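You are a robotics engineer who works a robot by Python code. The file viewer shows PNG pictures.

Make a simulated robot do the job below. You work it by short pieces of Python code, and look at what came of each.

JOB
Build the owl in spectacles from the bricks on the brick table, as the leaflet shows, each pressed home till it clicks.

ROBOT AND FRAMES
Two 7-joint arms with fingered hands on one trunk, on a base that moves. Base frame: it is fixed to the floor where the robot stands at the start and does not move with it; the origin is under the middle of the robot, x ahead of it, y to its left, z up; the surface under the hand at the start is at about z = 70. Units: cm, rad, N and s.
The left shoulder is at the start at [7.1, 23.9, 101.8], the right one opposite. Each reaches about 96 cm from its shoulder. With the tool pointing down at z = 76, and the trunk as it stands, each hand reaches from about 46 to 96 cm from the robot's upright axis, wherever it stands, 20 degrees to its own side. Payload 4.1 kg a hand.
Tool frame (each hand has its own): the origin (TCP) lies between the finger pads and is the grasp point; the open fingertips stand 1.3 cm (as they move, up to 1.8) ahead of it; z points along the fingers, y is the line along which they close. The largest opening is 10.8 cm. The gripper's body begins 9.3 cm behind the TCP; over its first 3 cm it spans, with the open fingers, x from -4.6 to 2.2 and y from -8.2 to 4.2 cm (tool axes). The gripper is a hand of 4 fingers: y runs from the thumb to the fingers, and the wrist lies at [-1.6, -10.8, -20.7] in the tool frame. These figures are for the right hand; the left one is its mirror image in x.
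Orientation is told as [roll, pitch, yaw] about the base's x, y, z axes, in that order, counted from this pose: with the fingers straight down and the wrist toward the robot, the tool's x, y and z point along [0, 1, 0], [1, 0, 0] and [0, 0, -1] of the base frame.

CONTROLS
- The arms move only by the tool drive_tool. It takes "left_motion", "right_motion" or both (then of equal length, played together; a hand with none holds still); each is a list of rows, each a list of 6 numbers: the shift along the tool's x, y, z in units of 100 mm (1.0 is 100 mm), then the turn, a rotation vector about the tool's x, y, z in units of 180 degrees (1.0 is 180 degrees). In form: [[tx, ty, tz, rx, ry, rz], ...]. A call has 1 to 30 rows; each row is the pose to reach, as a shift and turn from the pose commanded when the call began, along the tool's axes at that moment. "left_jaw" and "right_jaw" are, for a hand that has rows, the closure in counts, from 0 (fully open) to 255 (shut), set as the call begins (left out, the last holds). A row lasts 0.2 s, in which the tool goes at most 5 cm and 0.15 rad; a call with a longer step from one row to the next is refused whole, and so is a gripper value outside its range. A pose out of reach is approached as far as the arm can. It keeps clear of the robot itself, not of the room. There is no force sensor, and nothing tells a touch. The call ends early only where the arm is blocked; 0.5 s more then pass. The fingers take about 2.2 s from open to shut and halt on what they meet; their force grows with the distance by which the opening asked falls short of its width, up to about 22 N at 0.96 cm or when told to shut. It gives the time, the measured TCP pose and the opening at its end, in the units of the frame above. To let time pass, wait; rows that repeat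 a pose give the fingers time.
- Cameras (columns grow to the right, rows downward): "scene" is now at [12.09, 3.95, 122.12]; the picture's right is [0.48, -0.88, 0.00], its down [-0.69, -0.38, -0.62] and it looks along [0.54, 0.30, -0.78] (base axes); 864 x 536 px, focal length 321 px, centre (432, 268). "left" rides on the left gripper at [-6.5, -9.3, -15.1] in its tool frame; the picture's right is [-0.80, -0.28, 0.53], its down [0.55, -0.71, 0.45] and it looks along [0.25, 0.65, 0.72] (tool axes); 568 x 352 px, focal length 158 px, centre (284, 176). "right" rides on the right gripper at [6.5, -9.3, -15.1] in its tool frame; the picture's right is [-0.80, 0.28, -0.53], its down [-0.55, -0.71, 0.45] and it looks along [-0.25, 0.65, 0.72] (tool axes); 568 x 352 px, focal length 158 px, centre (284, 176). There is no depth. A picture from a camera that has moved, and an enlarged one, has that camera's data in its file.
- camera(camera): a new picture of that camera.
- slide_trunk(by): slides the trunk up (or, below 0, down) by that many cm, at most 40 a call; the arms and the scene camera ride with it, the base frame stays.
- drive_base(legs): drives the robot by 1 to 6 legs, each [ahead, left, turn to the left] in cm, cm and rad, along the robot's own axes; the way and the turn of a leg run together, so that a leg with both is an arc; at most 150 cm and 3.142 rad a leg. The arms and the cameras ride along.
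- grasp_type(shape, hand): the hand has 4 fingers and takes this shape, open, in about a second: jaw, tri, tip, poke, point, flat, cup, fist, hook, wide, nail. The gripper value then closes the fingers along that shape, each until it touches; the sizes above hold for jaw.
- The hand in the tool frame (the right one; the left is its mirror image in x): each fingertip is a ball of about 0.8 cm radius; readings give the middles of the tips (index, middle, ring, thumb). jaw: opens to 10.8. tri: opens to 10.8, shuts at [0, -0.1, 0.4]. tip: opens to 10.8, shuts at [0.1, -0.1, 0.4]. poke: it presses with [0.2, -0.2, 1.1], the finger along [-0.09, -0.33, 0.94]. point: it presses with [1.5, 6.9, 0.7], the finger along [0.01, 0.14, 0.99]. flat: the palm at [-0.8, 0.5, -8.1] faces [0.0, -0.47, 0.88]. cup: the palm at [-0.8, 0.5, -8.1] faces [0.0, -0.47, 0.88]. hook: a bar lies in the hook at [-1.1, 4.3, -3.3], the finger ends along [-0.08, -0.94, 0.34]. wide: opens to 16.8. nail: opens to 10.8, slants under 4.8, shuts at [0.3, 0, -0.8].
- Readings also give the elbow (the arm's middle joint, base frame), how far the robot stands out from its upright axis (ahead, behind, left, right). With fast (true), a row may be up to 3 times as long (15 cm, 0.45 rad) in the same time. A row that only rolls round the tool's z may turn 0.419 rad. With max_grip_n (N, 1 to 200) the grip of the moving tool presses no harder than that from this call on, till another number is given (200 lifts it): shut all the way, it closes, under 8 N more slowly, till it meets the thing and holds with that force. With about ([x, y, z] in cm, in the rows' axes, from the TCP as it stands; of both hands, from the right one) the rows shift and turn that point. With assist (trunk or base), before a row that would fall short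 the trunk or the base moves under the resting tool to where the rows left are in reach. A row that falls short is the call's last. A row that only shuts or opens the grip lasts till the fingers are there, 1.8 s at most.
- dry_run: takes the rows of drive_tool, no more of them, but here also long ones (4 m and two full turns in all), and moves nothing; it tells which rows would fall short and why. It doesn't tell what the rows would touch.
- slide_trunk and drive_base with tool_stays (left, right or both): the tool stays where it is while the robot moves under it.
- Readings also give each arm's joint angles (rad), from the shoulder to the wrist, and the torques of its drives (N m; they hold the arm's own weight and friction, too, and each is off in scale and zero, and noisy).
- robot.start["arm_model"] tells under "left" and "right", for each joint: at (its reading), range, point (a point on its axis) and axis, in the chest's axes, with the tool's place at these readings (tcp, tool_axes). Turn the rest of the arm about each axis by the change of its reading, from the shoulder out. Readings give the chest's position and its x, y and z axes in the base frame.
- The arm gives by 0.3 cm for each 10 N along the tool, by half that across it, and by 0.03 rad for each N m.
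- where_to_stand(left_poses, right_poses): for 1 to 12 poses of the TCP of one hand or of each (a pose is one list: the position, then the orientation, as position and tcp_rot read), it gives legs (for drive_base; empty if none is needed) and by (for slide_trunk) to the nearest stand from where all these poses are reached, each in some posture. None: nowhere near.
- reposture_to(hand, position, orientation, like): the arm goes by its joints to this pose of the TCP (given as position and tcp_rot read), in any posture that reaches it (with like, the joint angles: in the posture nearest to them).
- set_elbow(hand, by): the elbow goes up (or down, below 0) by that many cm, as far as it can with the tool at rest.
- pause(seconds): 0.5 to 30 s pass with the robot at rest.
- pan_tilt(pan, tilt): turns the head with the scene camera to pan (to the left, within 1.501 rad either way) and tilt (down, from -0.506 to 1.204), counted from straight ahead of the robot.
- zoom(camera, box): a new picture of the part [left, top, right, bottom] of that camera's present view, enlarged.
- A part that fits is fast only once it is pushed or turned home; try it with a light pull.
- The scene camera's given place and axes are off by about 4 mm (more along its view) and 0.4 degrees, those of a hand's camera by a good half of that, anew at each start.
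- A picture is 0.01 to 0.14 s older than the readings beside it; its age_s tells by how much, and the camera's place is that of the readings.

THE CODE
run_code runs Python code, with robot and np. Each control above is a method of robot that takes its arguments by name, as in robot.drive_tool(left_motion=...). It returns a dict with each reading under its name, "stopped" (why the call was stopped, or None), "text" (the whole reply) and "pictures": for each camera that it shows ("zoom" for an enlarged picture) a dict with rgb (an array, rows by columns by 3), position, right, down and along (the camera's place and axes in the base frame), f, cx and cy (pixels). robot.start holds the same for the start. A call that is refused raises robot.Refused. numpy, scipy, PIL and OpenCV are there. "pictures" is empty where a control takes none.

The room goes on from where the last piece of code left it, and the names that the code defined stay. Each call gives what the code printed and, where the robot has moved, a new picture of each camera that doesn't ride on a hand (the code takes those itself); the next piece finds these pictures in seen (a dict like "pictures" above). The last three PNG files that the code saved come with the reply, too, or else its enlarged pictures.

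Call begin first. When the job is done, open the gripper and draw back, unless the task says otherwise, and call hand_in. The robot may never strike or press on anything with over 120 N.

Request:
begin()

```text
The code runs in /workdir/runs/start0.
clock: 0.0
left_position: [45.08, 50.1, 100.83]
left_tcp_rot: [-0.001, 0.002, -0.001]
left_width: 10.75
left_shape: jaw
left_fingertips: [[-0.86, 6.16, 0.39], [1.01, 6.17, 0.44], [2.74, 6.21, 0.03], [0.67, -6.18, 0.21]]
left_joint angles: [0.065, 1.435, 0.663, 2.238, 1.517, -1.703, 0.599]
left_joint torques: [8.41, 12.38, 9.27, -0.62, -1.54, 0.77, 0.14]
left_elbow: [10.59, 62.3, 98.8]
right_position: [56.03, 4.85, 98.86]
right_tcp_rot: [-0.003, 0.003, 0.001]
right_width: 10.75
right_shape: jaw
right_fingertips: [[0.96, 6.09, 0.41], [-1.06, 6.23, 0.38], [-2.75, 6.18, -0.03], [-0.71, -6.1, 0.15]]
right_joint angles: [1.841, 0.661, -1.178, 1.712, -1.84, 1.623, -1.717]
right_joint torques: [19.63, 4.3, 8.81, -2.1, -0.1, -0.74, 0.03]
right_elbow: [44.38, -30.23, 118.22]
trunk travel left (down, up): [-52.5, 41.5]
robot x, y, heading: [-0.08, 0.16, -0.004]
stands out: [64.2, 28.9, 69.8, 36.0]
chest position: [0.36, 0.14, 101.78]
chest axes: [[1.0, 0.0, -0.0033], [0.0, 1.0, -0.002], [0.0033, 0.002, 1.0]]
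head pan, tilt: [0.506, 0.897]
at 0 s; pictures: scene
```

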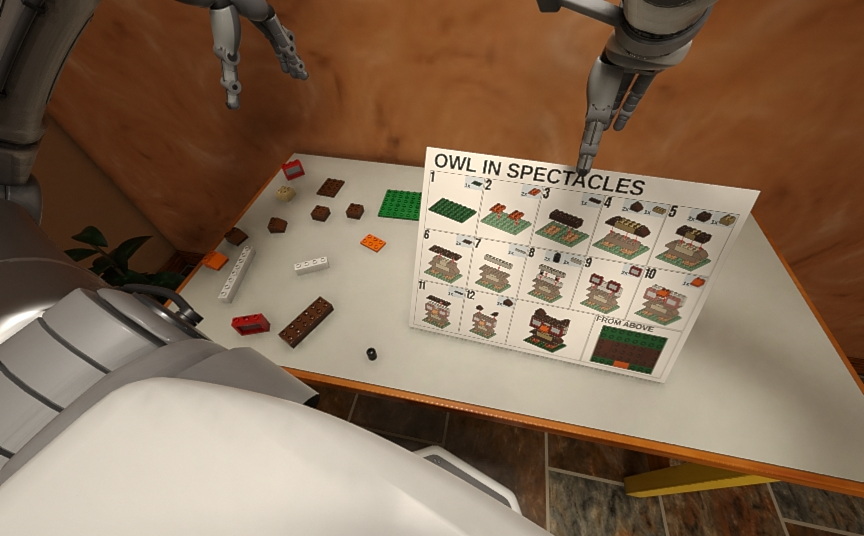

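```python
from PIL import Image
import cv2, json
def save(p,name,scale=1):
    im=Image.fromarray(np.asarray(p['rgb']).astype(np.uint8))
    if scale!=1: im=im.resize((int(im.width*scale),int(im.height*scale)),Image.LANCZOS)
    im.save(name)
r=robot.zoom(camera='scene',box=[400,135,770,390])
p=r['pictures']['zoom']; print(p['rgb'].shape,{k:v for k,v in p.items() if k!='rgb'})
save(p,'a.png')
r=robot.zoom(camera='scene',box=[170,135,450,375])
save(r['pictures']['zoom'],'b.png')
print(robot.start.keys()); print(robot.start['arm_model'])
```

```text
(536, 864, 3) {'position': array([ 12.09,   3.95, 122.12]), 'right': array([ 4.841e-01, -8.750e-01,  2.000e-04]), 'down': array([-0.6863, -0.3799, -0.6203]), 'along': array([ 0.5428,  0.3002, -0.7844]), 'f': 674.6, 'cx': 110.4, 'cy': 279.6, 'age_s': 0.037}
dict_keys(['stopped', 'text', 'clock', 'left_position', 'left_tcp_rot', 'left_width', 'left_shape', 'left_fingertips', 'left_joint angles', 'left_joint torques', 'left_elbow', 'right_position', 'right_tcp_rot', 'right_width', 'right_shape', 'right_fingertips', 'right_joint angles', 'right_joint torques', 'right_elbow', 'trunk travel left (down, up)', 'robot x, y, heading', 'stands out', 'chest position', 'chest axes', 'head pan, tilt', 'pictures', 'arm_model'])
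{'left': {'at': [0.06423, 1.43536, 0.66375, 2.23821, 1.51669, -1.70431, 0.599], 'range': [[-1.15192, 2.96706], [-0.40143, 2.56563], [-2.56563, 2.56563], [0.03491, 2.51327], [-2.86234, 2.86234], [-2.00713, 2.00713], [-3.00197, 3.00197]], 'point': [[6.66, 16.36, 0.09], [6.8, 23.72, 0.1], [7.12, 35.1, -1.41], [10.22, 61.87, -2.87], [17.77, 58.53, 4.43], [33.5, 51.33, 20.15], [36.83, 51.34, 15.77]], 'axis': [[0.001, -0.9547, -0.2975], [0.9977, -0.0191, 0.0645], [-0.0275, -0.9908, 0.1322], [0.663, -0.117, -0.7394], [-0.5705, 0.5605, -0.6003], [-0.4481, -0.825, -0.3444], [-0.6062, -0.0028, 0.7953]], 'slides': [False, False, False, False, False, False, False], 'tcp': [44.44, 49.78, -0.49], 'tool_axes': [[-0.0004, 1.0, 0.0032], [1.0, 0.0004, 0.0055], [0.0055, 0.0032, -1.0]]}, 'right': {'at': [1.84062, 0.66183, -1.1774, 1.71234, -1.8401, 1.62368, -1.71671], 'range': [[-1.15192, 2.96706], [-0.40143, 2.56563], [-2.56563, 2.56563], [0.03491, 2.51327], [-2.86234, 2.86234], [-2.00713, 2.00713], [-3.00197, 3.00197]], 'point': [[6.66, -16.77, 0.02], [8.75, -23.32, 2.64], [19.09, -26.37, 6.61], [43.89, -30.45, 16.44], [47.68, -20.42, 19.0], [44.41, 2.71, 18.08], [47.75, 2.72, 13.71]], 'axis': [[-0.001, -0.9559, 0.2936], [0.2696, -0.283, -0.9205], [0.9003, -0.2652, 0.3452], [-0.38, -0.092, 0.9204], [0.0832, 0.9876, 0.133], [-0.7869, 0.147, -0.5993], [0.6062, 0.0026, -0.7953]], 'slides': [False, False, False, False, False, False, False], 'tcp': [55.35, 4.4, -2.55], 'tool_axes': [[-0.0003, 1.0, 0.003], [1.0, 0.0002, 0.0055], [0.0055, 0.003, -1.0]]}}
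at 0 s; pictures: a.png, b.png
```

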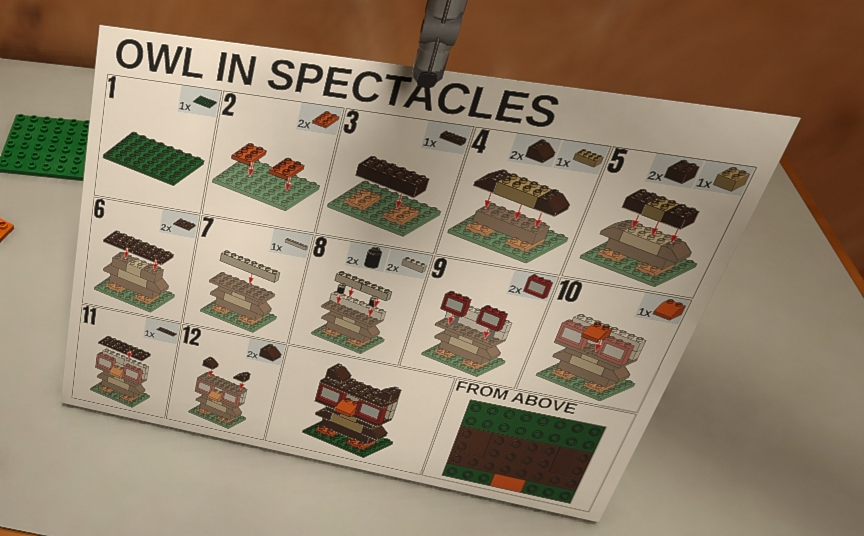

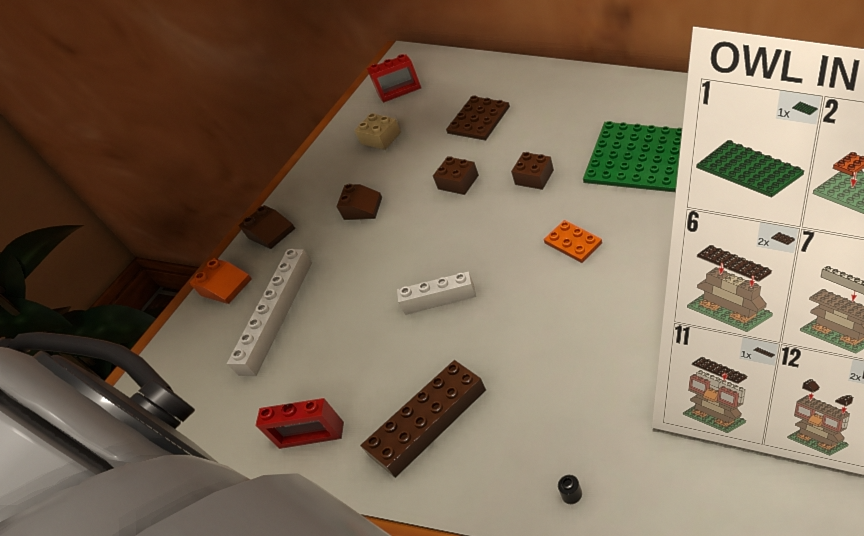

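```python
def zoom(box,name,cam='scene'):
    r=robot.zoom(camera=cam,box=[int(b) for b in box]); p=r['pictures']['zoom']; save(p,name); return p
zoom([420,165,564,254],'a.png');zoom([530,180,674,269],'b.png');zoom([610,195,754,284],'c.png')
```

```text
at 0 s; pictures: a.png, b.png, c.png
```

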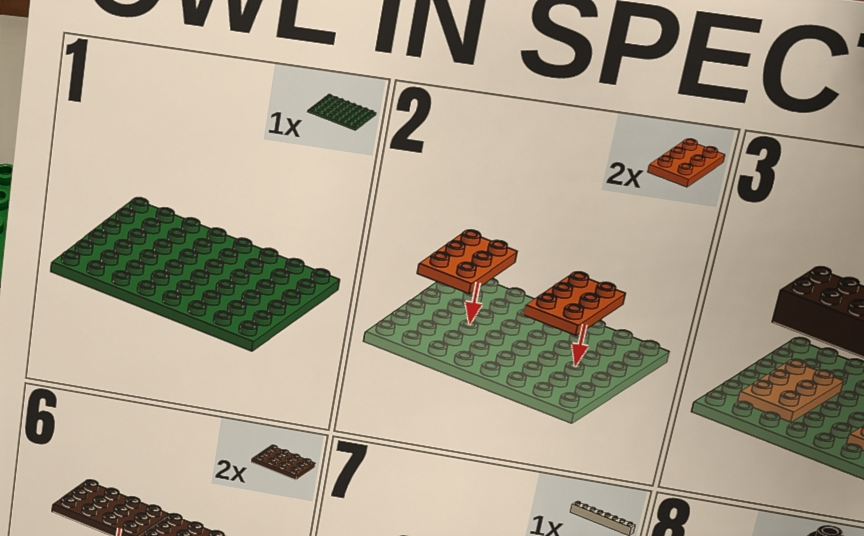

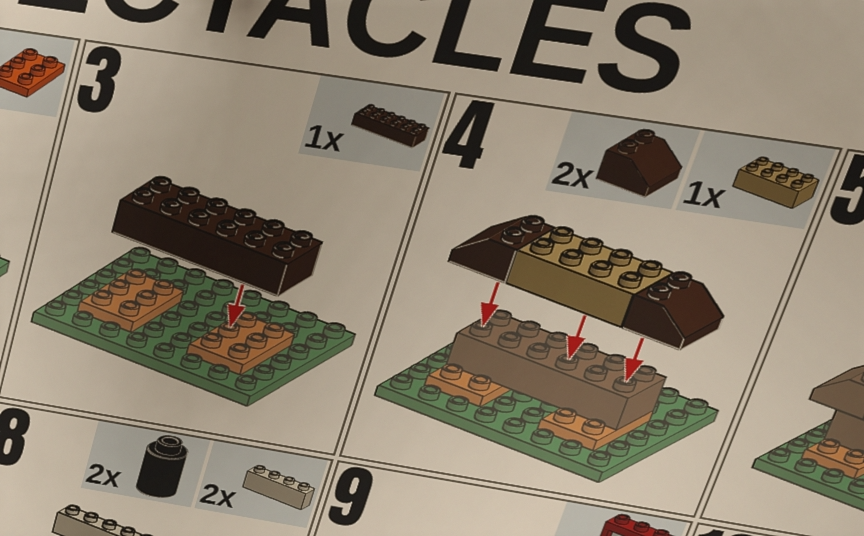

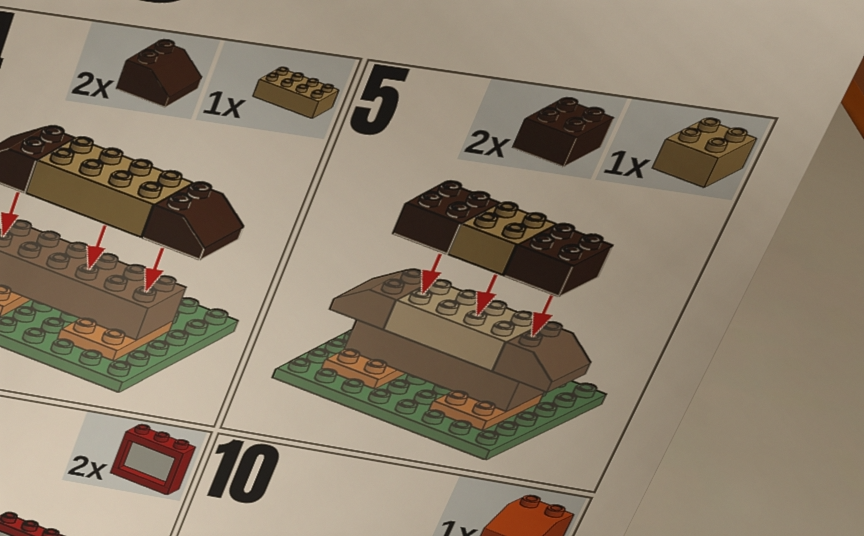

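```python
zoom([410,225,524,296],'a.png');zoom([510,238,634,316],'b.png');zoom([590,256,724,339],'c.png')
```

```text
at 0 s; pictures: a.png, b.png, c.png
```

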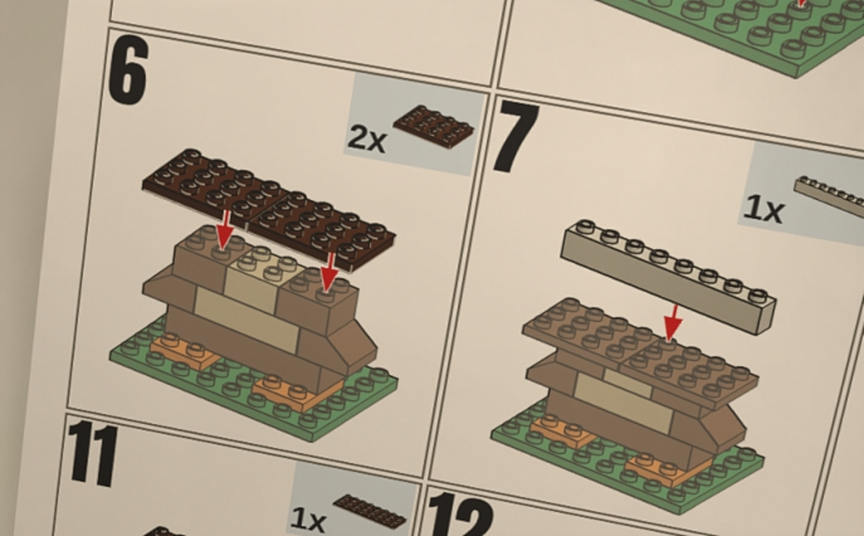

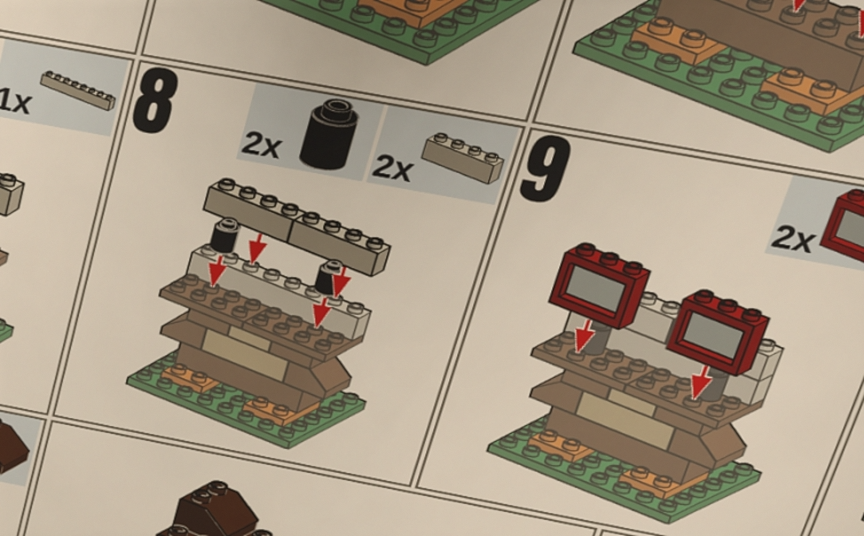

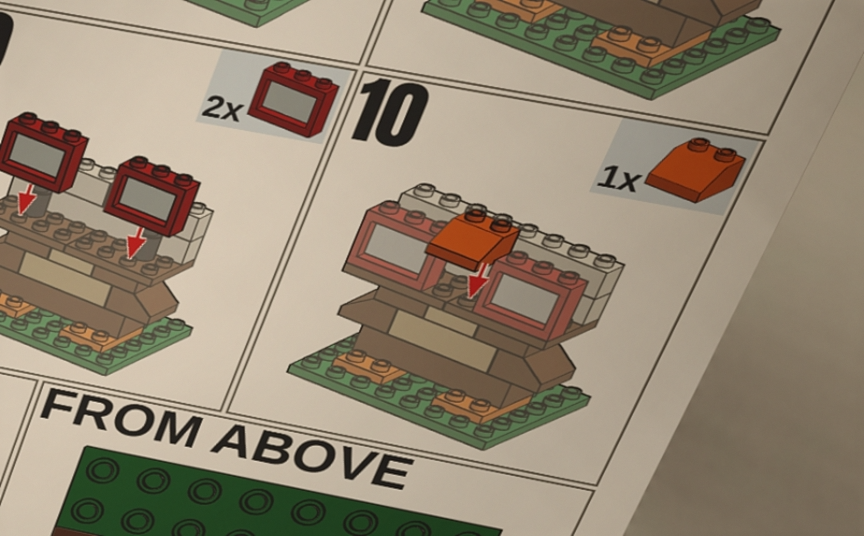

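```python
zoom([405,275,524,349],'a.png');zoom([495,290,605,360],'b.png');zoom([575,308,695,383],'c.png')
```

```text
at 0 s; pictures: a.png, b.png, c.png
```

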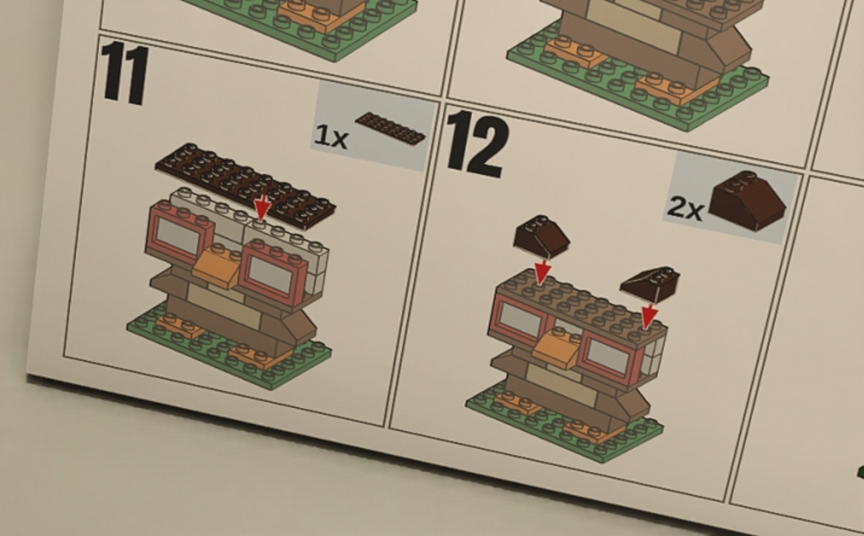

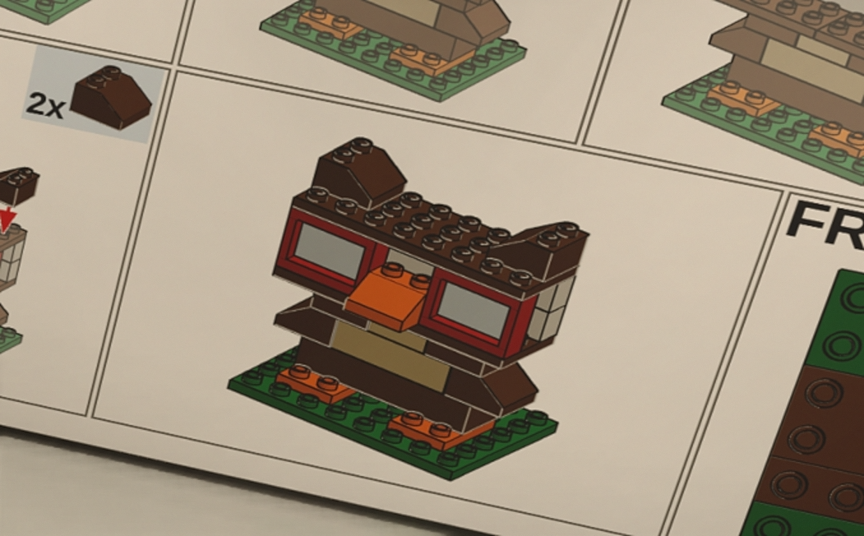

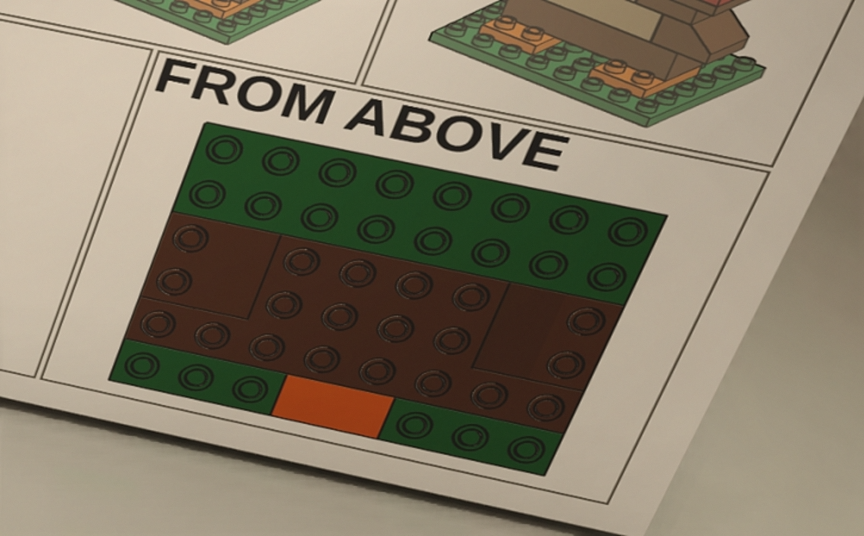

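```python
def ray(p,u,v):
    d=np.array(p['along'])+np.array(p['right'])*(u-p['cx'])/p['f']+np.array(p['down'])*(v-p['cy'])/p['f']
    return np.array(p['position']),d/np.linalg.norm(d)
def hit(p,u,v,z=70):
    o,d=ray(p,u,v); return o+d*(z-o[2])/d[2]
def proj(p,X):
    X=np.asarray(X,float)-np.array(p['position'])
    zc=X@np.array(p['along']); return np.stack([p['cx']+p['f']*(X@np.array(p['right']))/zc,p['cy']+p['f']*(X@np.array(p['down']))/zc],-1)
s=robot.start['pictures']['scene']
for n,uv in dict(corner=(296,153),frontL=(290,370),frontR=(860,485),leftedge=(180,290),leafL=(410,326),leafR=(665,382),back=(425,165),backR=(757,220),green0=(378,217),green1=(388,190),b26a=(279,335),b26b=(321,296),black=(371,357),win=(292,178),orange=(215,262)).items():
    print(n,hit(s,*uv).round(1))
for c in ['left','right']:
    r=robot.camera(camera=c); save(r['pictures'][c],c+'.png',1.5)
```

```text
corner [66.2 78.8 70. ]
frontL [18. 34. 70.]
frontR [ 43.5 -44.7  70. ]
leftedge [19.4 64.5 70. ]
leafL [34.5 20.9 70. ]
leafR [ 45.8 -20.4  70. ]
back [79.1 43.2 70. ]
backR [ 97.7 -35.9  70. ]
green0 [55.4 42.5 70. ]
green1 [65.  46.1 70. ]
b26a [21.7 40.3 70. ]
b26b [31.7 39.4 70. ]
black [26.3 23.6 70. ]
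win [56.8 71.3 70. ]
orange [27.5 64.6 70. ]
at 0 s; pictures: left.png, right.png
```

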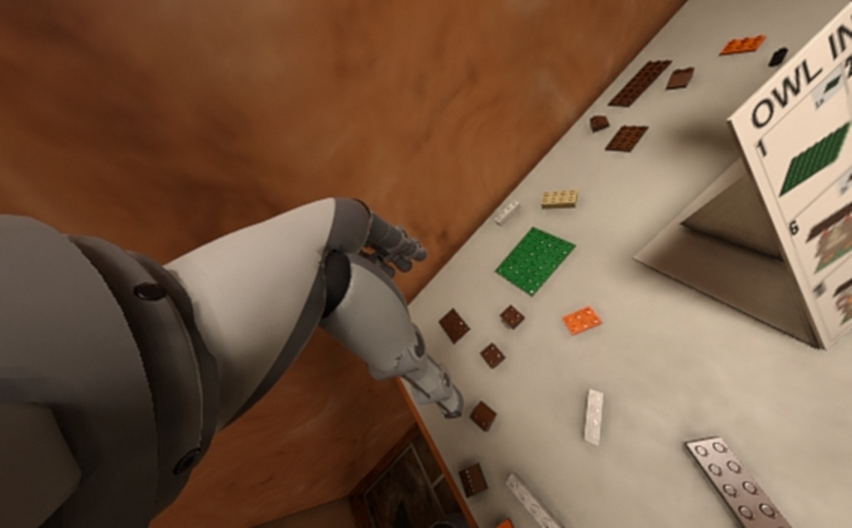

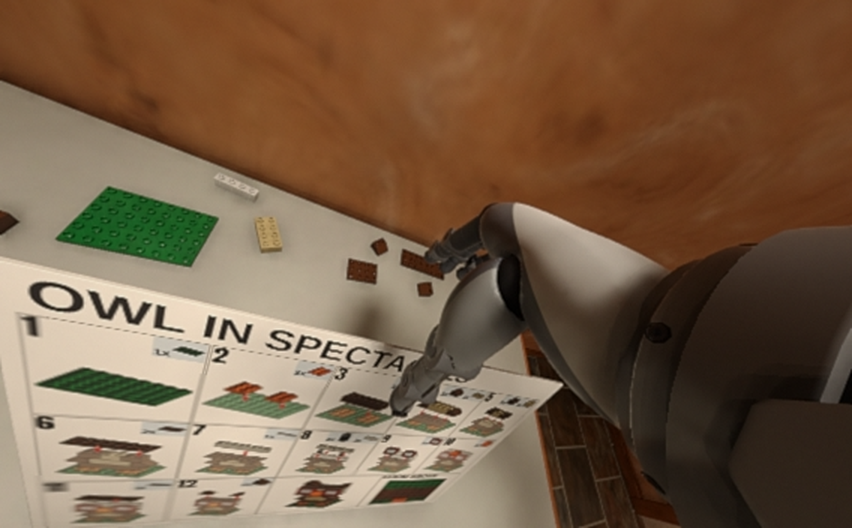

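```python
r=robot.slide_trunk(by=35); print(r['text'])
r=robot.pan_tilt(pan=0.3,tilt=0.95); 
p=robot.camera(camera='scene')['pictures']['scene']; save(p,'a.png',1.5); s1=p
print({k:v for k,v in p.items() if k!='rgb'})
```

```text
clock: 5.0
left_position: [45.16, 50.22, 135.7]
left_tcp_rot: [-0.001, 0.002, -0.001]
left_width: 10.75
left_shape: jaw
left_fingertips: [[-0.86, 6.16, 0.39], [1.01, 6.17, 0.44], [2.74, 6.21, 0.03], [0.67, -6.18, 0.21]]
left_joint angles: [0.068, 1.44, 0.667, 2.238, 1.524, -1.709, 0.602]
left_joint torques: [7.93, 12.2, 9.65, -0.51, -1.52, 0.65, 0.1]
left_elbow: [10.48, 61.97, 133.74]
right_position: [56.06, 4.85, 133.77]
right_tcp_rot: [-0.003, 0.003, 0.001]
right_width: 10.75
right_shape: jaw
right_fingertips: [[0.96, 6.09, 0.41], [-1.06, 6.23, 0.38], [-2.75, 6.18, -0.03], [-0.71, -6.1, 0.15]]
right_joint angles: [1.845, 0.663, -1.175, 1.71, -1.836, 1.627, -1.719]
right_joint torques: [19.53, 5.03, 8.75, -1.79, -0.06, -0.66, 0.03]
right_elbow: [44.35, -30.03, 152.93]
trunk travel left (down, up): [-87.5, 6.5]
robot x, y, heading: [-0.08, 0.16, -0.004]
stands out: [64.3, 28.9, 69.9, 35.9]
chest position: [0.47, 0.29, 136.46]
chest axes: [[1.0, 0.0, -0.0035], [0.0, 1.0, -0.0022], [0.0035, 0.0022, 1.0]]
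head pan, tilt: [0.506, 0.897]
{'position': array([ 12.53,   2.52, 156.44]), 'right': array([ 0.2981, -0.9545,  0.001 ]), 'down': array([-0.778 , -0.2436, -0.5792]), 'along': array([ 0.5531,  0.1719, -0.8152]), 'f': 320.9, 'cx': 432.0, 'cy': 268.0, 'age_s': 0.039}
at 6 s; pictures: scene, a.png
```

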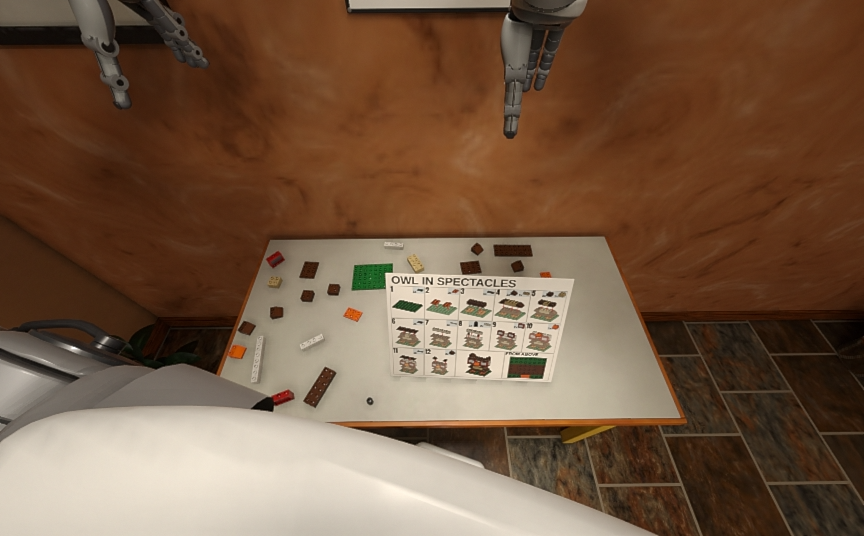

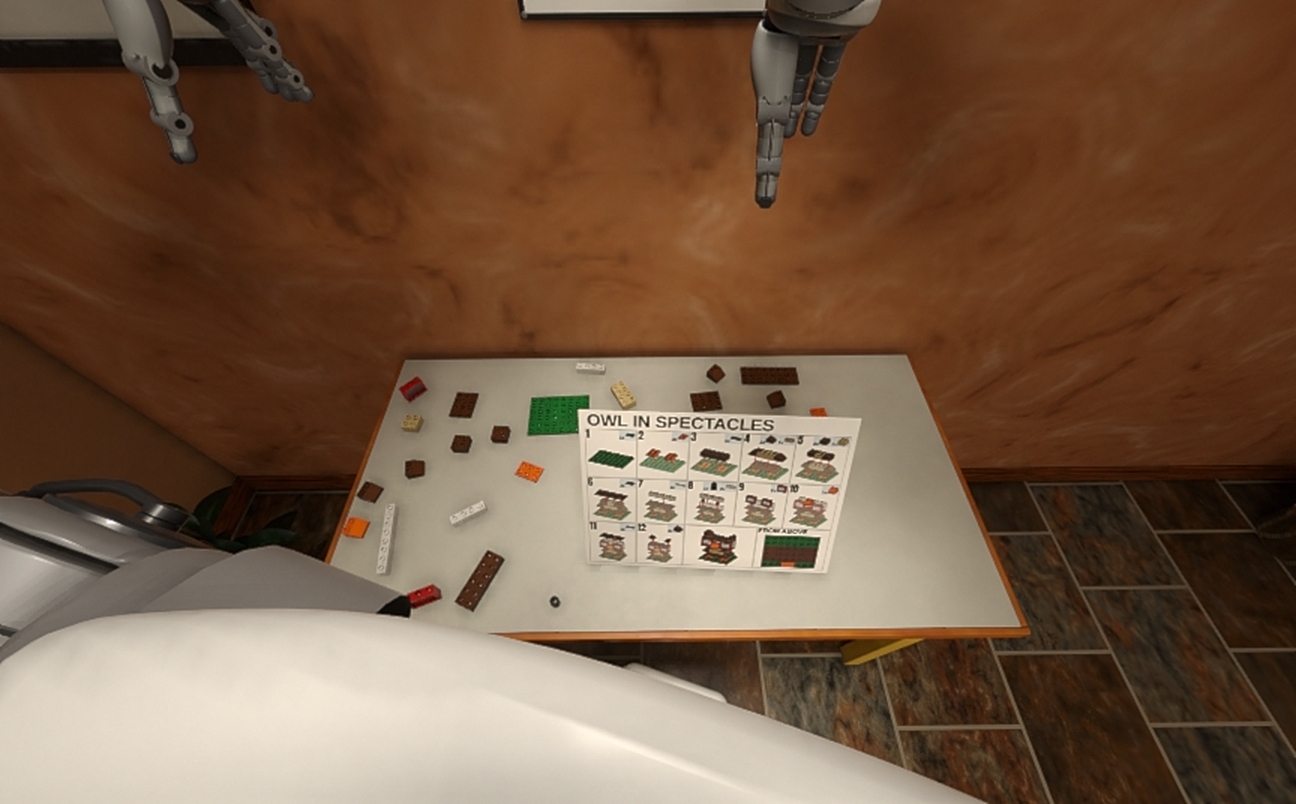

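```python
for n,uv in dict(BL=(270,240),BR=(604,237),FR=(686,423),F=(340,427),L=(222,372),leafBL=(392,376),leafBR=(551,381),wallfloorL=(160,318),wallfloorR=(700,320)).items():
    print(n,hit(s1,*uv,z=(0 if 'wall' in n else 70)).round(1))
zoom([220,225,620,430],'a.png')
robot.pan_tilt(pan=1.4,tilt=0.8); save(robot.camera(camera='scene')['pictures']['scene'],'b.png')
robot.pan_tilt(pan=-1.2,tilt=0.8); save(robot.camera(camera='scene')['pictures']['scene'],'c.png')
robot.pan_tilt(pan=0.3,tilt=0.95)
```

```text
BL [65.7 78.8 70. ]
BR [102.3 -33.5  70. ]
FR [ 45.2 -52.9  70. ]
F [19. 28. 70.]
L [21.6 64.3 70. ]
leafBL [34.3 20.4 70. ]
leafBR [ 45.6 -20.2  70. ]
wallfloorL [ 43.5 165.3   0. ]
wallfloorR [ 129. -112.    0.]
at 13 s; pictures: scene, a.png, b.png, c.png
```

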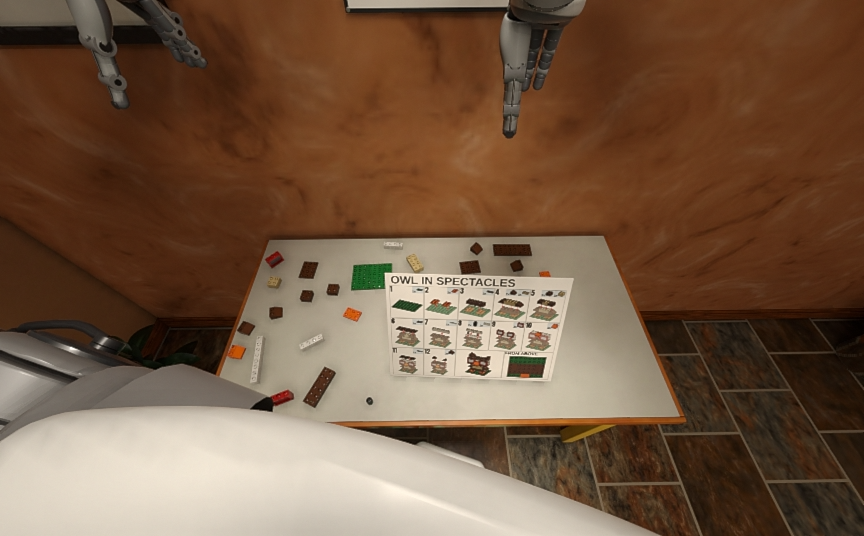

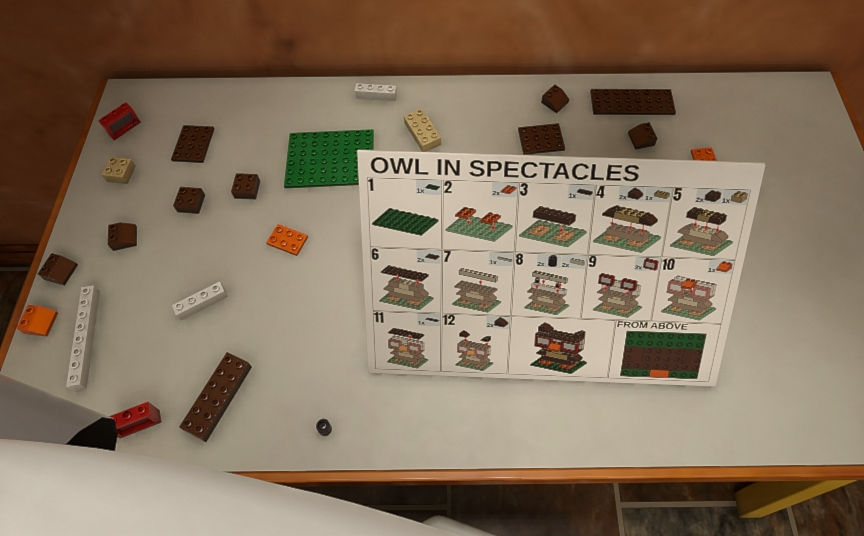

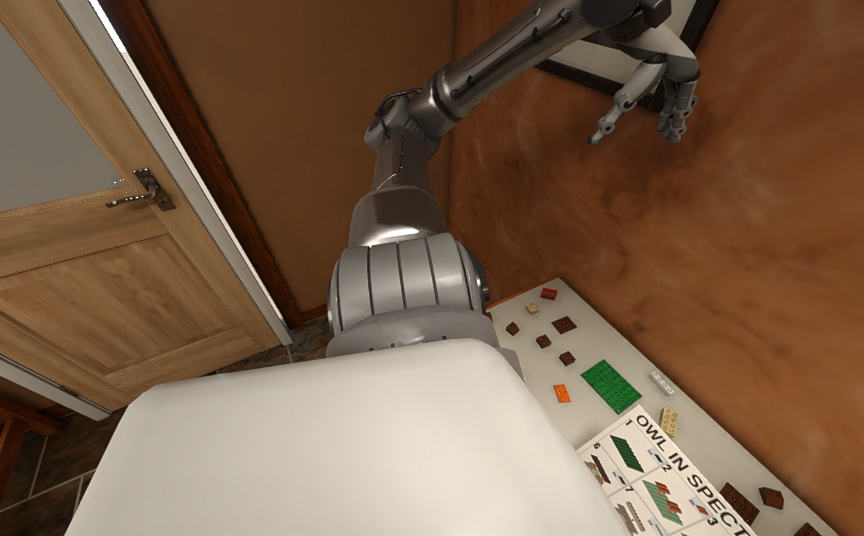

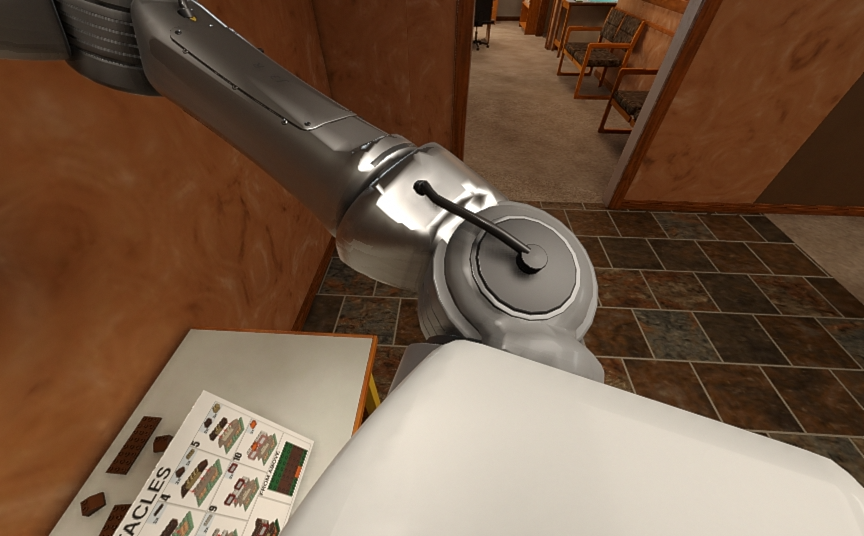

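```python
import time
from scipy.spatial.transform import Rotation as Rot
def tri(obs):
    A=np.zeros((3,3));b=np.zeros(3)
    for p,u,v in obs:
        o,d=ray(p,u,v);M=np.eye(3)-np.outer(d,d);A+=M;b+=M@o
    X=np.linalg.solve(A,b)
    return X
TH=0.313
RT=Rot.from_euler('z',TH).as_matrix()
def toT(X): return np.asarray(X,float)@RT
def toB(X): return np.asarray(X,float)@RT.T
print('leaf top L',toT(tri([(s,427,147),(s1,386,273)])).round(1))
print('leaf top R',toT(tri([(s,759,191),(s1,574,279)])).round(1))
print('leaf bot L',toT(tri([(s,410,326),(s1,392,376)])).round(1))
print('leaf bot R',toT(tri([(s,665,382),(s1,551,381)])).round(1))
print('BL',toT(tri([(s,296,153),(s1,270,240)])).round(1))
print('leg foot',toT(hit(s1,563,442,0)).round(1),toT(hit(s1,561,431,0)).round(1))
print('base corner',toT(hit(s1,482,467,25)).round(1),toT(hit(s1,420,443,25)).round(1))
print([m for m in dir(robot) if not m.startswith('_')])
```

```text
leaf top L [53.6  8.6 97. ]
leaf top R [ 51.6 -33.3  97.1]
leaf bot L [38.2  8.7 72.2]
leaf bot R [ 36.9 -32.9  71. ]
BL [86.4 54.2 70.5]
leg foot [ 31.1 -58.4   0. ] [ 35.4 -58.6   0. ]
base corner [ 20.8 -19.1  25. ] [28.4  2.6 25. ]
['Refused', 'start']
at 13 s; pictures: none, as the robot has not moved
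```

```python
S={'r':None}
def upd(r):
    if 'left_position' in r: S['r']=r
    if r.get('stopped'): print('STOPPED:',r['stopped'])
    return r
def state(): return upd(robot.pause(seconds=0.5))
def basepose():
    x,y,h=S['r']['robot x, y, heading']; t=toT([x,y,0]); return np.array([t[0],t[1],h-TH])
def goto(xT,yT,hT=0,**kw):
    x,y,h=S['r']['robot x, y, heading']
    B=toB([xT,yT,0]); d=np.array([B[0]-x,B[1]-y]); c,s_=np.cos(h),np.sin(h)
    dh=hT+TH-h
    legs=[]
    if abs(dh)>0.03:
        upd(robot.drive_base(legs=[[0,0,float(dh)]],**kw)); 
        x,y,h=S['r']['robot x, y, heading']; d=np.array([B[0]-x,B[1]-y]); c,s_=np.cos(h),np.sin(h); dh=hT+TH-h
    r=upd(robot.drive_base(legs=[[float(c*d[0]+s_*d[1]),float(-s_*d[0]+c*d[1]),float(dh)]],**kw))
    print('base T',basepose().round(3)); return r
state()
goto(-2,22)
robot.pan_tilt(pan=0.0,tilt=0.95)
s2=robot.camera(camera='scene')['pictures']['scene']
print(S['r']['text'])
```

```text
base T [-2.2080e+00  2.1789e+01 -6.0000e-03]
clock: 17.0
left_position: [19.0, 82.1, 135.63]
left_tcp_rot: [-0.006, 0.001, 0.309]
left_width: 10.75
left_shape: jaw
left_fingertips: [[-0.86, 6.16, 0.39], [1.01, 6.17, 0.44], [2.74, 6.21, 0.03], [0.67, -6.18, 0.21]]
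left_joint angles: [0.068, 1.438, 0.667, 2.234, 1.524, -1.709, 0.6]
left_joint torques: [8.87, 12.7, 8.94, -0.37, -1.4, 0.96, 0.13]
left_elbow: [-17.51, 82.74, 133.59]
right_position: [43.31, 42.19, 133.88]
right_tcp_rot: [-0.005, 0.003, 0.308]
right_width: 10.75
right_shape: jaw
right_fingertips: [[0.96, 6.09, 0.41], [-1.06, 6.23, 0.38], [-2.75, 6.18, -0.03], [-0.71, -6.1, 0.15]]
right_joint angles: [1.845, 0.663, -1.175, 1.71, -1.836, 1.627, -1.721]
right_joint torques: [18.65, 5.25, 9.28, -1.94, -0.15, -0.74, -0.05]
right_elbow: [42.87, 4.91, 153.12]
trunk travel left (down, up): [-87.2, 6.8]
robot x, y, heading: [-8.81, 20.05, 0.307]
stands out: [64.2, 28.9, 70.1, 35.7]
chest position: [-8.23, 20.92, 136.44]
chest axes: [[0.9528, 0.3037, -0.0032], [-0.3037, 0.9528, -0.0039], [0.0019, 0.0047, 1.0]]
head pan, tilt: [0.3, 0.949]
at 18 s; pictures: scene
```

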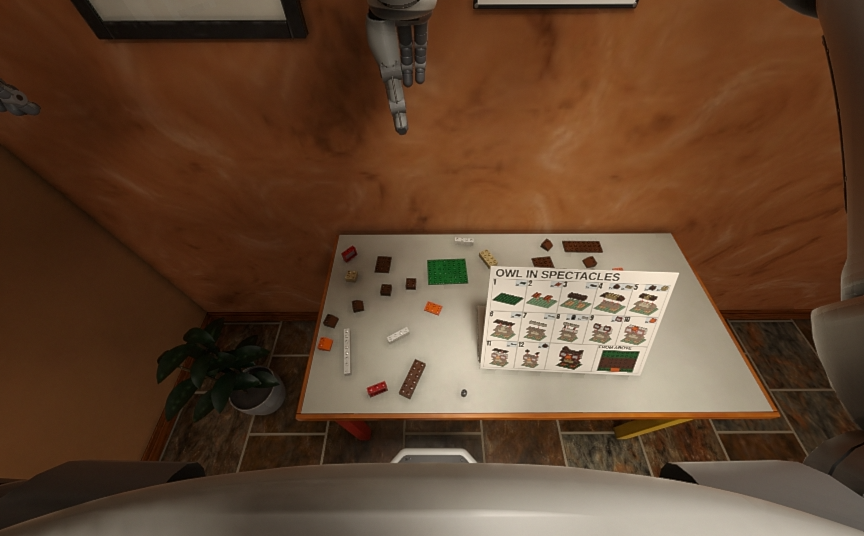

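```python
np.set_printoptions(suppress=True,precision=3,linewidth=160)
R0=np.array([[0,1,0],[1,0,0],[0,0,-1]],float).T
def eul2R(e): return Rot.from_euler('xyz',e).as_matrix()@R0
def R2eul(R): return Rot.from_matrix(R@R0.T).as_euler('xyz')
def ori(yaw=0,pitch=0,roll=0):
    # degrees; pitch about tool x (lean), roll about tool y, then yaw about vertical; in T frame
    return Rot.from_euler('z',yaw,degrees=True).as_matrix()@Rot.from_euler('y',pitch,degrees=True).as_matrix()@Rot.from_euler('x',roll,degrees=True).as_matrix()@R0
def meas(h,r=None):
    r=r or S['r']; return toT(r[h+'_position']), RT.T@eul2R(r[h+'_tcp_rot'])
CMD={}
def sync(h): CMD[h]=meas(h)
def mkrows(P0,Rr0,wps,step=3.0,astep=0.12):
    rows=[];P,R=P0,Rr0
    for (P1,R1) in wps:
        P1=np.array(P1,float)
        rv=Rot.from_matrix(R.T@R1).as_rotvec()
        n=max(1,int(np.ceil(max(np.linalg.norm(P1-P)/step,np.linalg.norm(rv)/astep)-1e-9)))
        for i in range(1,n+1):
            rows.append((P+(P1-P)*i/n, R@Rot.from_rotvec(rv*i/n).as_matrix()))
        P,R=P1,R1
    return rows
def rel(P0,Rr0,poses):
    return [[float(v) for v in np.r_[Rr0.T@(P-P0)/10,Rot.from_matrix(Rr0.T@R).as_rotvec()/np.pi]] for P,R in poses]
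def play(h,poses,jaw=None,**kw):
    r=None
    for k in range(0,len(poses),30):
        ch=poses[k:k+30]; P0,Rr0=CMD[h]
        a={h+'_motion':rel(P0,Rr0,ch)}
        if jaw is not None and k==0: a[h+'_jaw']=int(round(jaw))
        r=upd(robot.drive_tool(**a,**kw))
        if r.get('stopped'):
            print(r['text'][:400]); sync(h); return r
        CMD[h]=ch[-1]
    return r
def move(h,P=None,R=None,jaw=None,step=3.0,astep=0.12,hold=0,via=(),resync=True,**kw):
    if resync: sync(h)
    P0,Rr0=CMD[h]
    P=P0 if P is None else np.array(P,float); R=Rr0 if R is None else R
    poses=mkrows(P0,Rr0,list(via)+[(P,R)],step,astep); poses+= [poses[-1]]*hold
    return play(h,poses,jaw,**kw)
def show(h):
    P,R=meas(h); r=S['r']
    print(h,'T',P.round(2),'rpy',np.degrees(R2eul(R)).round(1),'w',r[h+'_width'],'elbow',toT(r[h+'_elbow']).round(0),'q',np.round(r[h+'_joint angles'],2))
def dry(h,wps):
    P0,Rr0=meas(h)
    r=robot.dry_run(**{h+'_motion':rel(P0,Rr0,[(np.array(P,float),R) for P,R in wps])}); return r['text']
def Tp(p):
    q=dict(p)
    for k in ['position','right','down','along']: q[k]=toT(p[k])
    return q
def cam(c='scene',name=None,scale=1):
    p=Tp(robot.camera(camera=c)['pictures'][c])
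    if name: save(p,name,scale)
    return p
def zoomT(box,name=None,c='scene'):
    p=Tp(robot.zoom(camera=c,box=[int(round(b)) for b in box])['pictures']['zoom'])
    if name: save(p,name)
    return p
def zoomat(c,X,mag=6,name=None,p=None):
    p=p or cam(c); H,W=p['rgb'].shape[:2]
    u,v=proj(p,X); w,h=W/mag,H/mag
    l=min(max(u-w/2,0),W-w); t=min(max(v-h/2,0),H-h)
    return zoomT([l,t,l+w,t+h],name,c)
state()
print(dry('right',[((50,18,134),ori(70))]))
```

```text
right hand would fall short: row 1 (row 1: joint 7 at its end (1 is at the shoulder); short by 0.9 cm and 0.122 rad; another posture of the arm reaches the last pose; with assist the robot looks for a place from which the rows are in reach)
right fingertips at the last pose, as now bent (base frame): [[41.2, 38.7, 133.6], [43.1, 38.7, 133.6], [44.9, 38.6, 134.0], [42.3, 26.4, 133.8]]
at 19 s; pictures: scene
```

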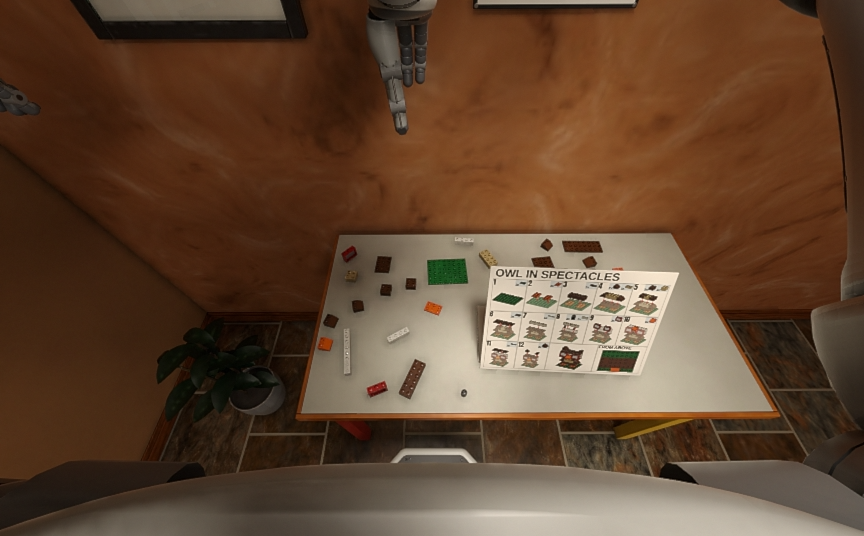

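```python
from scipy.optimize import least_squares
AM=robot.start['arm_model']
def chest(r=None):
    r=r or S['r']; return toT(r['chest position']), RT.T@np.array(r['chest axes']).T
def rotm(a,t):
    K=np.array([[0,-a[2],a[1]],[a[2],0,-a[0]],[-a[1],a[0],0]]); return np.eye(3)+np.sin(t)*K+(1-np.cos(t))*K@K
def fk(h,q,ch=None):
    m=AM[h]; Rr=np.eye(3); t=np.zeros(3); pts=[]
    for i in range(7):
        a=np.array(m['axis'][i]);a=a/np.linalg.norm(a);p=np.array(m['point'][i])
        pts.append(Rr@p+t)
        Ri=rotm(a,q[i]-m['at'][i]); t=Rr@(p-Ri@p)+t; Rr=Rr@Ri
    P=Rr@np.array(m['tcp'])+t; R=Rr@np.array(m['tool_axes']).T
    c,C=ch or chest()
    return C@P+c, C@R, np.array(pts)@C.T+c
def ik(h,P,R,q0,ch=None,w=0.3):
    rg=np.array(AM[h]['range']); q0=np.clip(q0,rg[:,0]+0.06,rg[:,1]-0.06)
    def f(q):
        p,r,_=fk(h,q,ch); return np.r_[p-P,30*Rot.from_matrix(r.T@R).as_rotvec(),w*0.1*(q-q0)]
    o=least_squares(f,q0,bounds=(rg[:,0]+0.05,rg[:,1]-0.05),max_nfev=60)
    return o.x,np.linalg.norm(o.fun[:6])
for h in ['left','right']:
    P,R,pts=fk(h,S['r'][h+'_joint angles']); print(P,meas(h)[0]); print(pts.round(1))
rng=np.random.default_rng(0)
for cz in [102,118]:
  ch=(np.array([0,22,cz]),np.eye(3))
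  for yaw in [-135,-90,-45,0,45,90]:
    out=[]
    for k in range(6):
        rg=np.array(AM['left']['range']); q0=np.array(AM['left']['at']) if k==0 else rng.uniform(rg[:,0],rg[:,1])*0.7
        q,e=ik('left',np.array([70,17,76]),ori(yaw),q0,ch)
        if e<0.1: out.append((q.round(2),fk('left',q,ch)[2][3].round(0)))
    print(cz,yaw,len(out),out[:2])
```

```text
[ 43.109  71.644 135.851] [ 43.487  71.851 135.8  ]
[[  5.3  38.4 136.4]
 [  5.5  45.8 136.4]
 [  5.8  57.2 134.9]
 [  9.1  83.9 133.5]
 [ 16.6  80.6 140.8]
 [ 32.3  73.3 156.5]
 [ 35.6  73.3 152.1]]
[ 53.865  26.167 133.876] [ 54.232  26.362 133.89 ]
[[  5.1   5.3 136.4]
 [  7.2  -1.3 139.1]
 [ 17.5  -4.4 143. ]
 [ 42.3  -8.6 152.9]
 [ 46.2   1.4 155.4]
 [ 43.   24.6 154.6]
 [ 46.3  24.6 150.2]]
102 -135 0 []
102 -90 6 [(array([ 1.23,  0.4 , -0.91,  1.26,  1.56, -1.24, -0.63]), array([46., 50., 94.])), (array([ 1.08,  0.07, -0.05,  0.85, -2.28,  1.63,  1.98]), array([43., 41., 87.]))]
102 -45 5 [(array([ 1.21,  0.52, -1.14,  1.61,  0.99, -1.06,  0.55]), array([45., 54., 94.])), (array([ 1.23,  0.53, -1.17,  1.61,  1.  , -1.04,  0.57]), array([45., 55., 94.]))]
102 0 5 [(array([ 1.07,  0.26, -0.95,  1.56,  0.44, -1.62,  1.2 ]), array([43., 47., 86.])), (array([ 0.98,  0.14, -0.78,  1.52,  0.28, -1.67,  1.04]), array([41., 43., 82.]))]
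102 45 5 [(array([ 1.25,  0.13, -1.09,  1.29,  0.57, -1.96,  1.94]), array([45., 40., 91.])), (array([ 1.  , -0.35, -0.26,  1.04, -0.54, -1.86,  1.29]), array([35., 27., 83.]))]
102 90 3 [(array([ 1.57, -0.03, -1.44,  0.73,  1.3 , -1.96,  2.59]), array([ 44.,  30., 100.])), (array([ 1.88, -0.35,  2.52,  0.52,  0.47,  1.56, -1.25]), array([ 40.,  22., 105.]))]
118 -135 0 []
118 -90 6 [(array([ 1.07,  0.25, -0.94,  1.  ,  1.48, -1.09, -0.88]), array([ 43.,  46., 102.])), (array([ 1.45, -0.35,  1.82,  0.56, -0.81, -1.34, -1.71]), array([ 41.,  27., 109.]))]
118 -45 4 [(array([ 0.91,  0.33, -1.04,  1.37,  0.74, -0.95,  0.35]), array([40., 50., 97.])), (array([ 1.8 ,  0.09, -2.5 ,  1.1 , -2.67, -0.07, -1.01]), array([ 45.,  34., 124.]))]
118 0 6 [(array([ 0.83,  0.13, -0.96,  1.3 ,  0.18, -1.34,  1.14]), array([37., 44., 93.])), (array([ 1.15,  0.33, -1.5 ,  1.39,  0.53, -1.18,  1.58]), array([ 44.,  48., 104.]))]
118 45 6 [(array([ 0.99, -0.05, -1.03,  0.97,  0.21, -1.69,  1.85]), array([39., 36., 97.])), (array([ 0.84, -0.35, -0.34,  0.79, -0.55, -1.55,  1.49]), array([33., 28., 95.]))]
118 90 0 []
at 19 s; pictures: none, as the robot has not moved
```

```python
print(dry('right',[((45,-15,140),ori(0))]))
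print(dry('left',[((50,45,135),ori(-40)),((46,24,138),ori(-85))]))
```

```text
every row is in reach
right fingertips at the last pose, as now bent (base frame): [[52.7, 2.3, 139.6], [53.4, 0.5, 139.6], [54.0, -1.2, 140.0], [41.6, -3.0, 139.8]]
left hand would fall short: row 2 (row 2: the arm would meet the other arm; short by 3.7 cm and 0.14 rad; the last pose is in reach with the trunk moved by -30.0 cm; with assist the robot looks for a place from which the rows are in reach)
left fingertips at the last pose, as now bent (base frame): [[37.7, 31.0, 137.7], [39.5, 31.7, 137.7], [41.2, 32.4, 138.0], [34.5, 42.9, 137.9]]
at 19 s; pictures: scene
```

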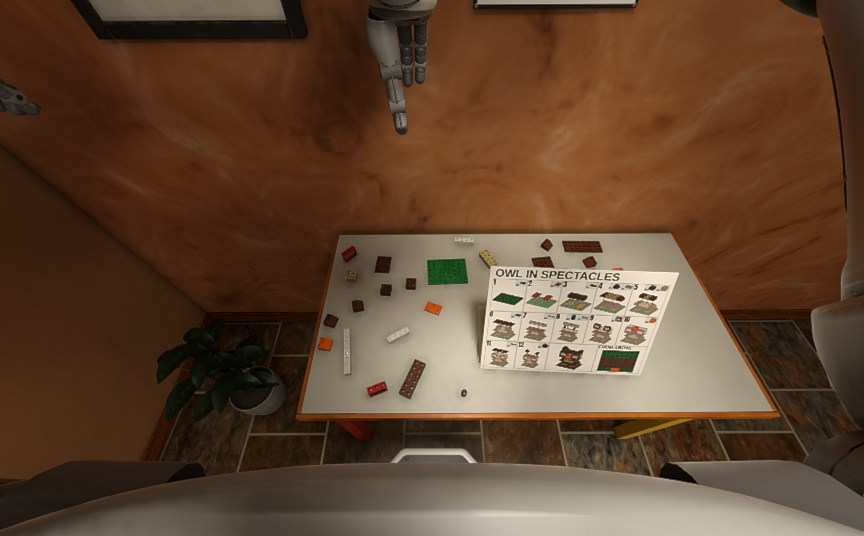

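```python
move('right',(42,-22,144),ori(0),step=4); show('right')
print(dry('left',[((50,45,135),ori(-40)),((46,24,138),ori(-85))]))
move('left',(46,24,138),ori(-85),via=[((50,45,135),ori(-40))],step=4); show('left')
robot.pan_tilt(pan=0.0,tilt=0.4)
def handshots(tag):
    p=cam('scene'); P,R=meas('left')
    a=zoomat('scene',P-R[:,2]*4,4.0,p=p)['rgb']
    pl=cam('left'); b=zoomat('left',P-R[:,2]*2,2.5,p=pl)['rgb']
    r=S['r']; print(tag,r['left_width'],r['left_fingertips'],a.shape,b.shape)
    return np.hstack([cv2.resize(a,(648,402)),cv2.resize(b,(648,402))])
ims=[]
upd(robot.grasp_type(shape='tip',hand='left')); ims.append(handshots('tip open'))
move('left',jaw=180,hold=8); ims.append(handshots('tip 180'))
move('left',jaw=255,hold=5); ims.append(handshots('tip 255'))
Image.fromarray(np.vstack(ims)).save('a.png')
```

```text
right T [ 41.45 -21.97 143.94] rpy [-0.1  0.1 -0.2] w 10.75 elbow [  3. -37. 151.] q [ 1.48  2.04 -0.96  1.9  -1.26  1.36 -2.81]
every row is in reach
left fingertips at the last pose, as now bent (base frame): [[37.7, 30.9, 137.7], [39.5, 31.6, 137.7], [41.1, 32.3, 138.1], [34.4, 42.8, 137.9]]
left T [ 45.88  23.72 138.11] rpy [  0.   -0.1 -85.1] w 10.77 elbow [ 42.  62. 139.] q [ 1.35  0.79 -0.51  2.18  1.81 -1.52  0.22]
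tip open 10.04 [[0.06, 6.07, 0.31], [0.82, -0.32, -4.86], [2.76, -0.68, -5.38], [0.67, -6.18, 0.21]] (536, 864, 3) (352, 568, 3)
tip 180 2.97 [[0.05, 2.28, 0.6], [0.89, -0.41, -5.11], [2.79, -0.77, -5.96], [0.2, -2.4, 0.26]] (536, 864, 3) (352, 568, 3)
tip 255 0.0 [[-0.2, 0.34, 0.42], [0.95, -0.5, -6.01], [2.68, -0.68, -6.81], [-0.06, -0.69, 0.27]] (536, 864, 3) (352, 568, 3)
at 36 s; pictures: scene, a.png
```

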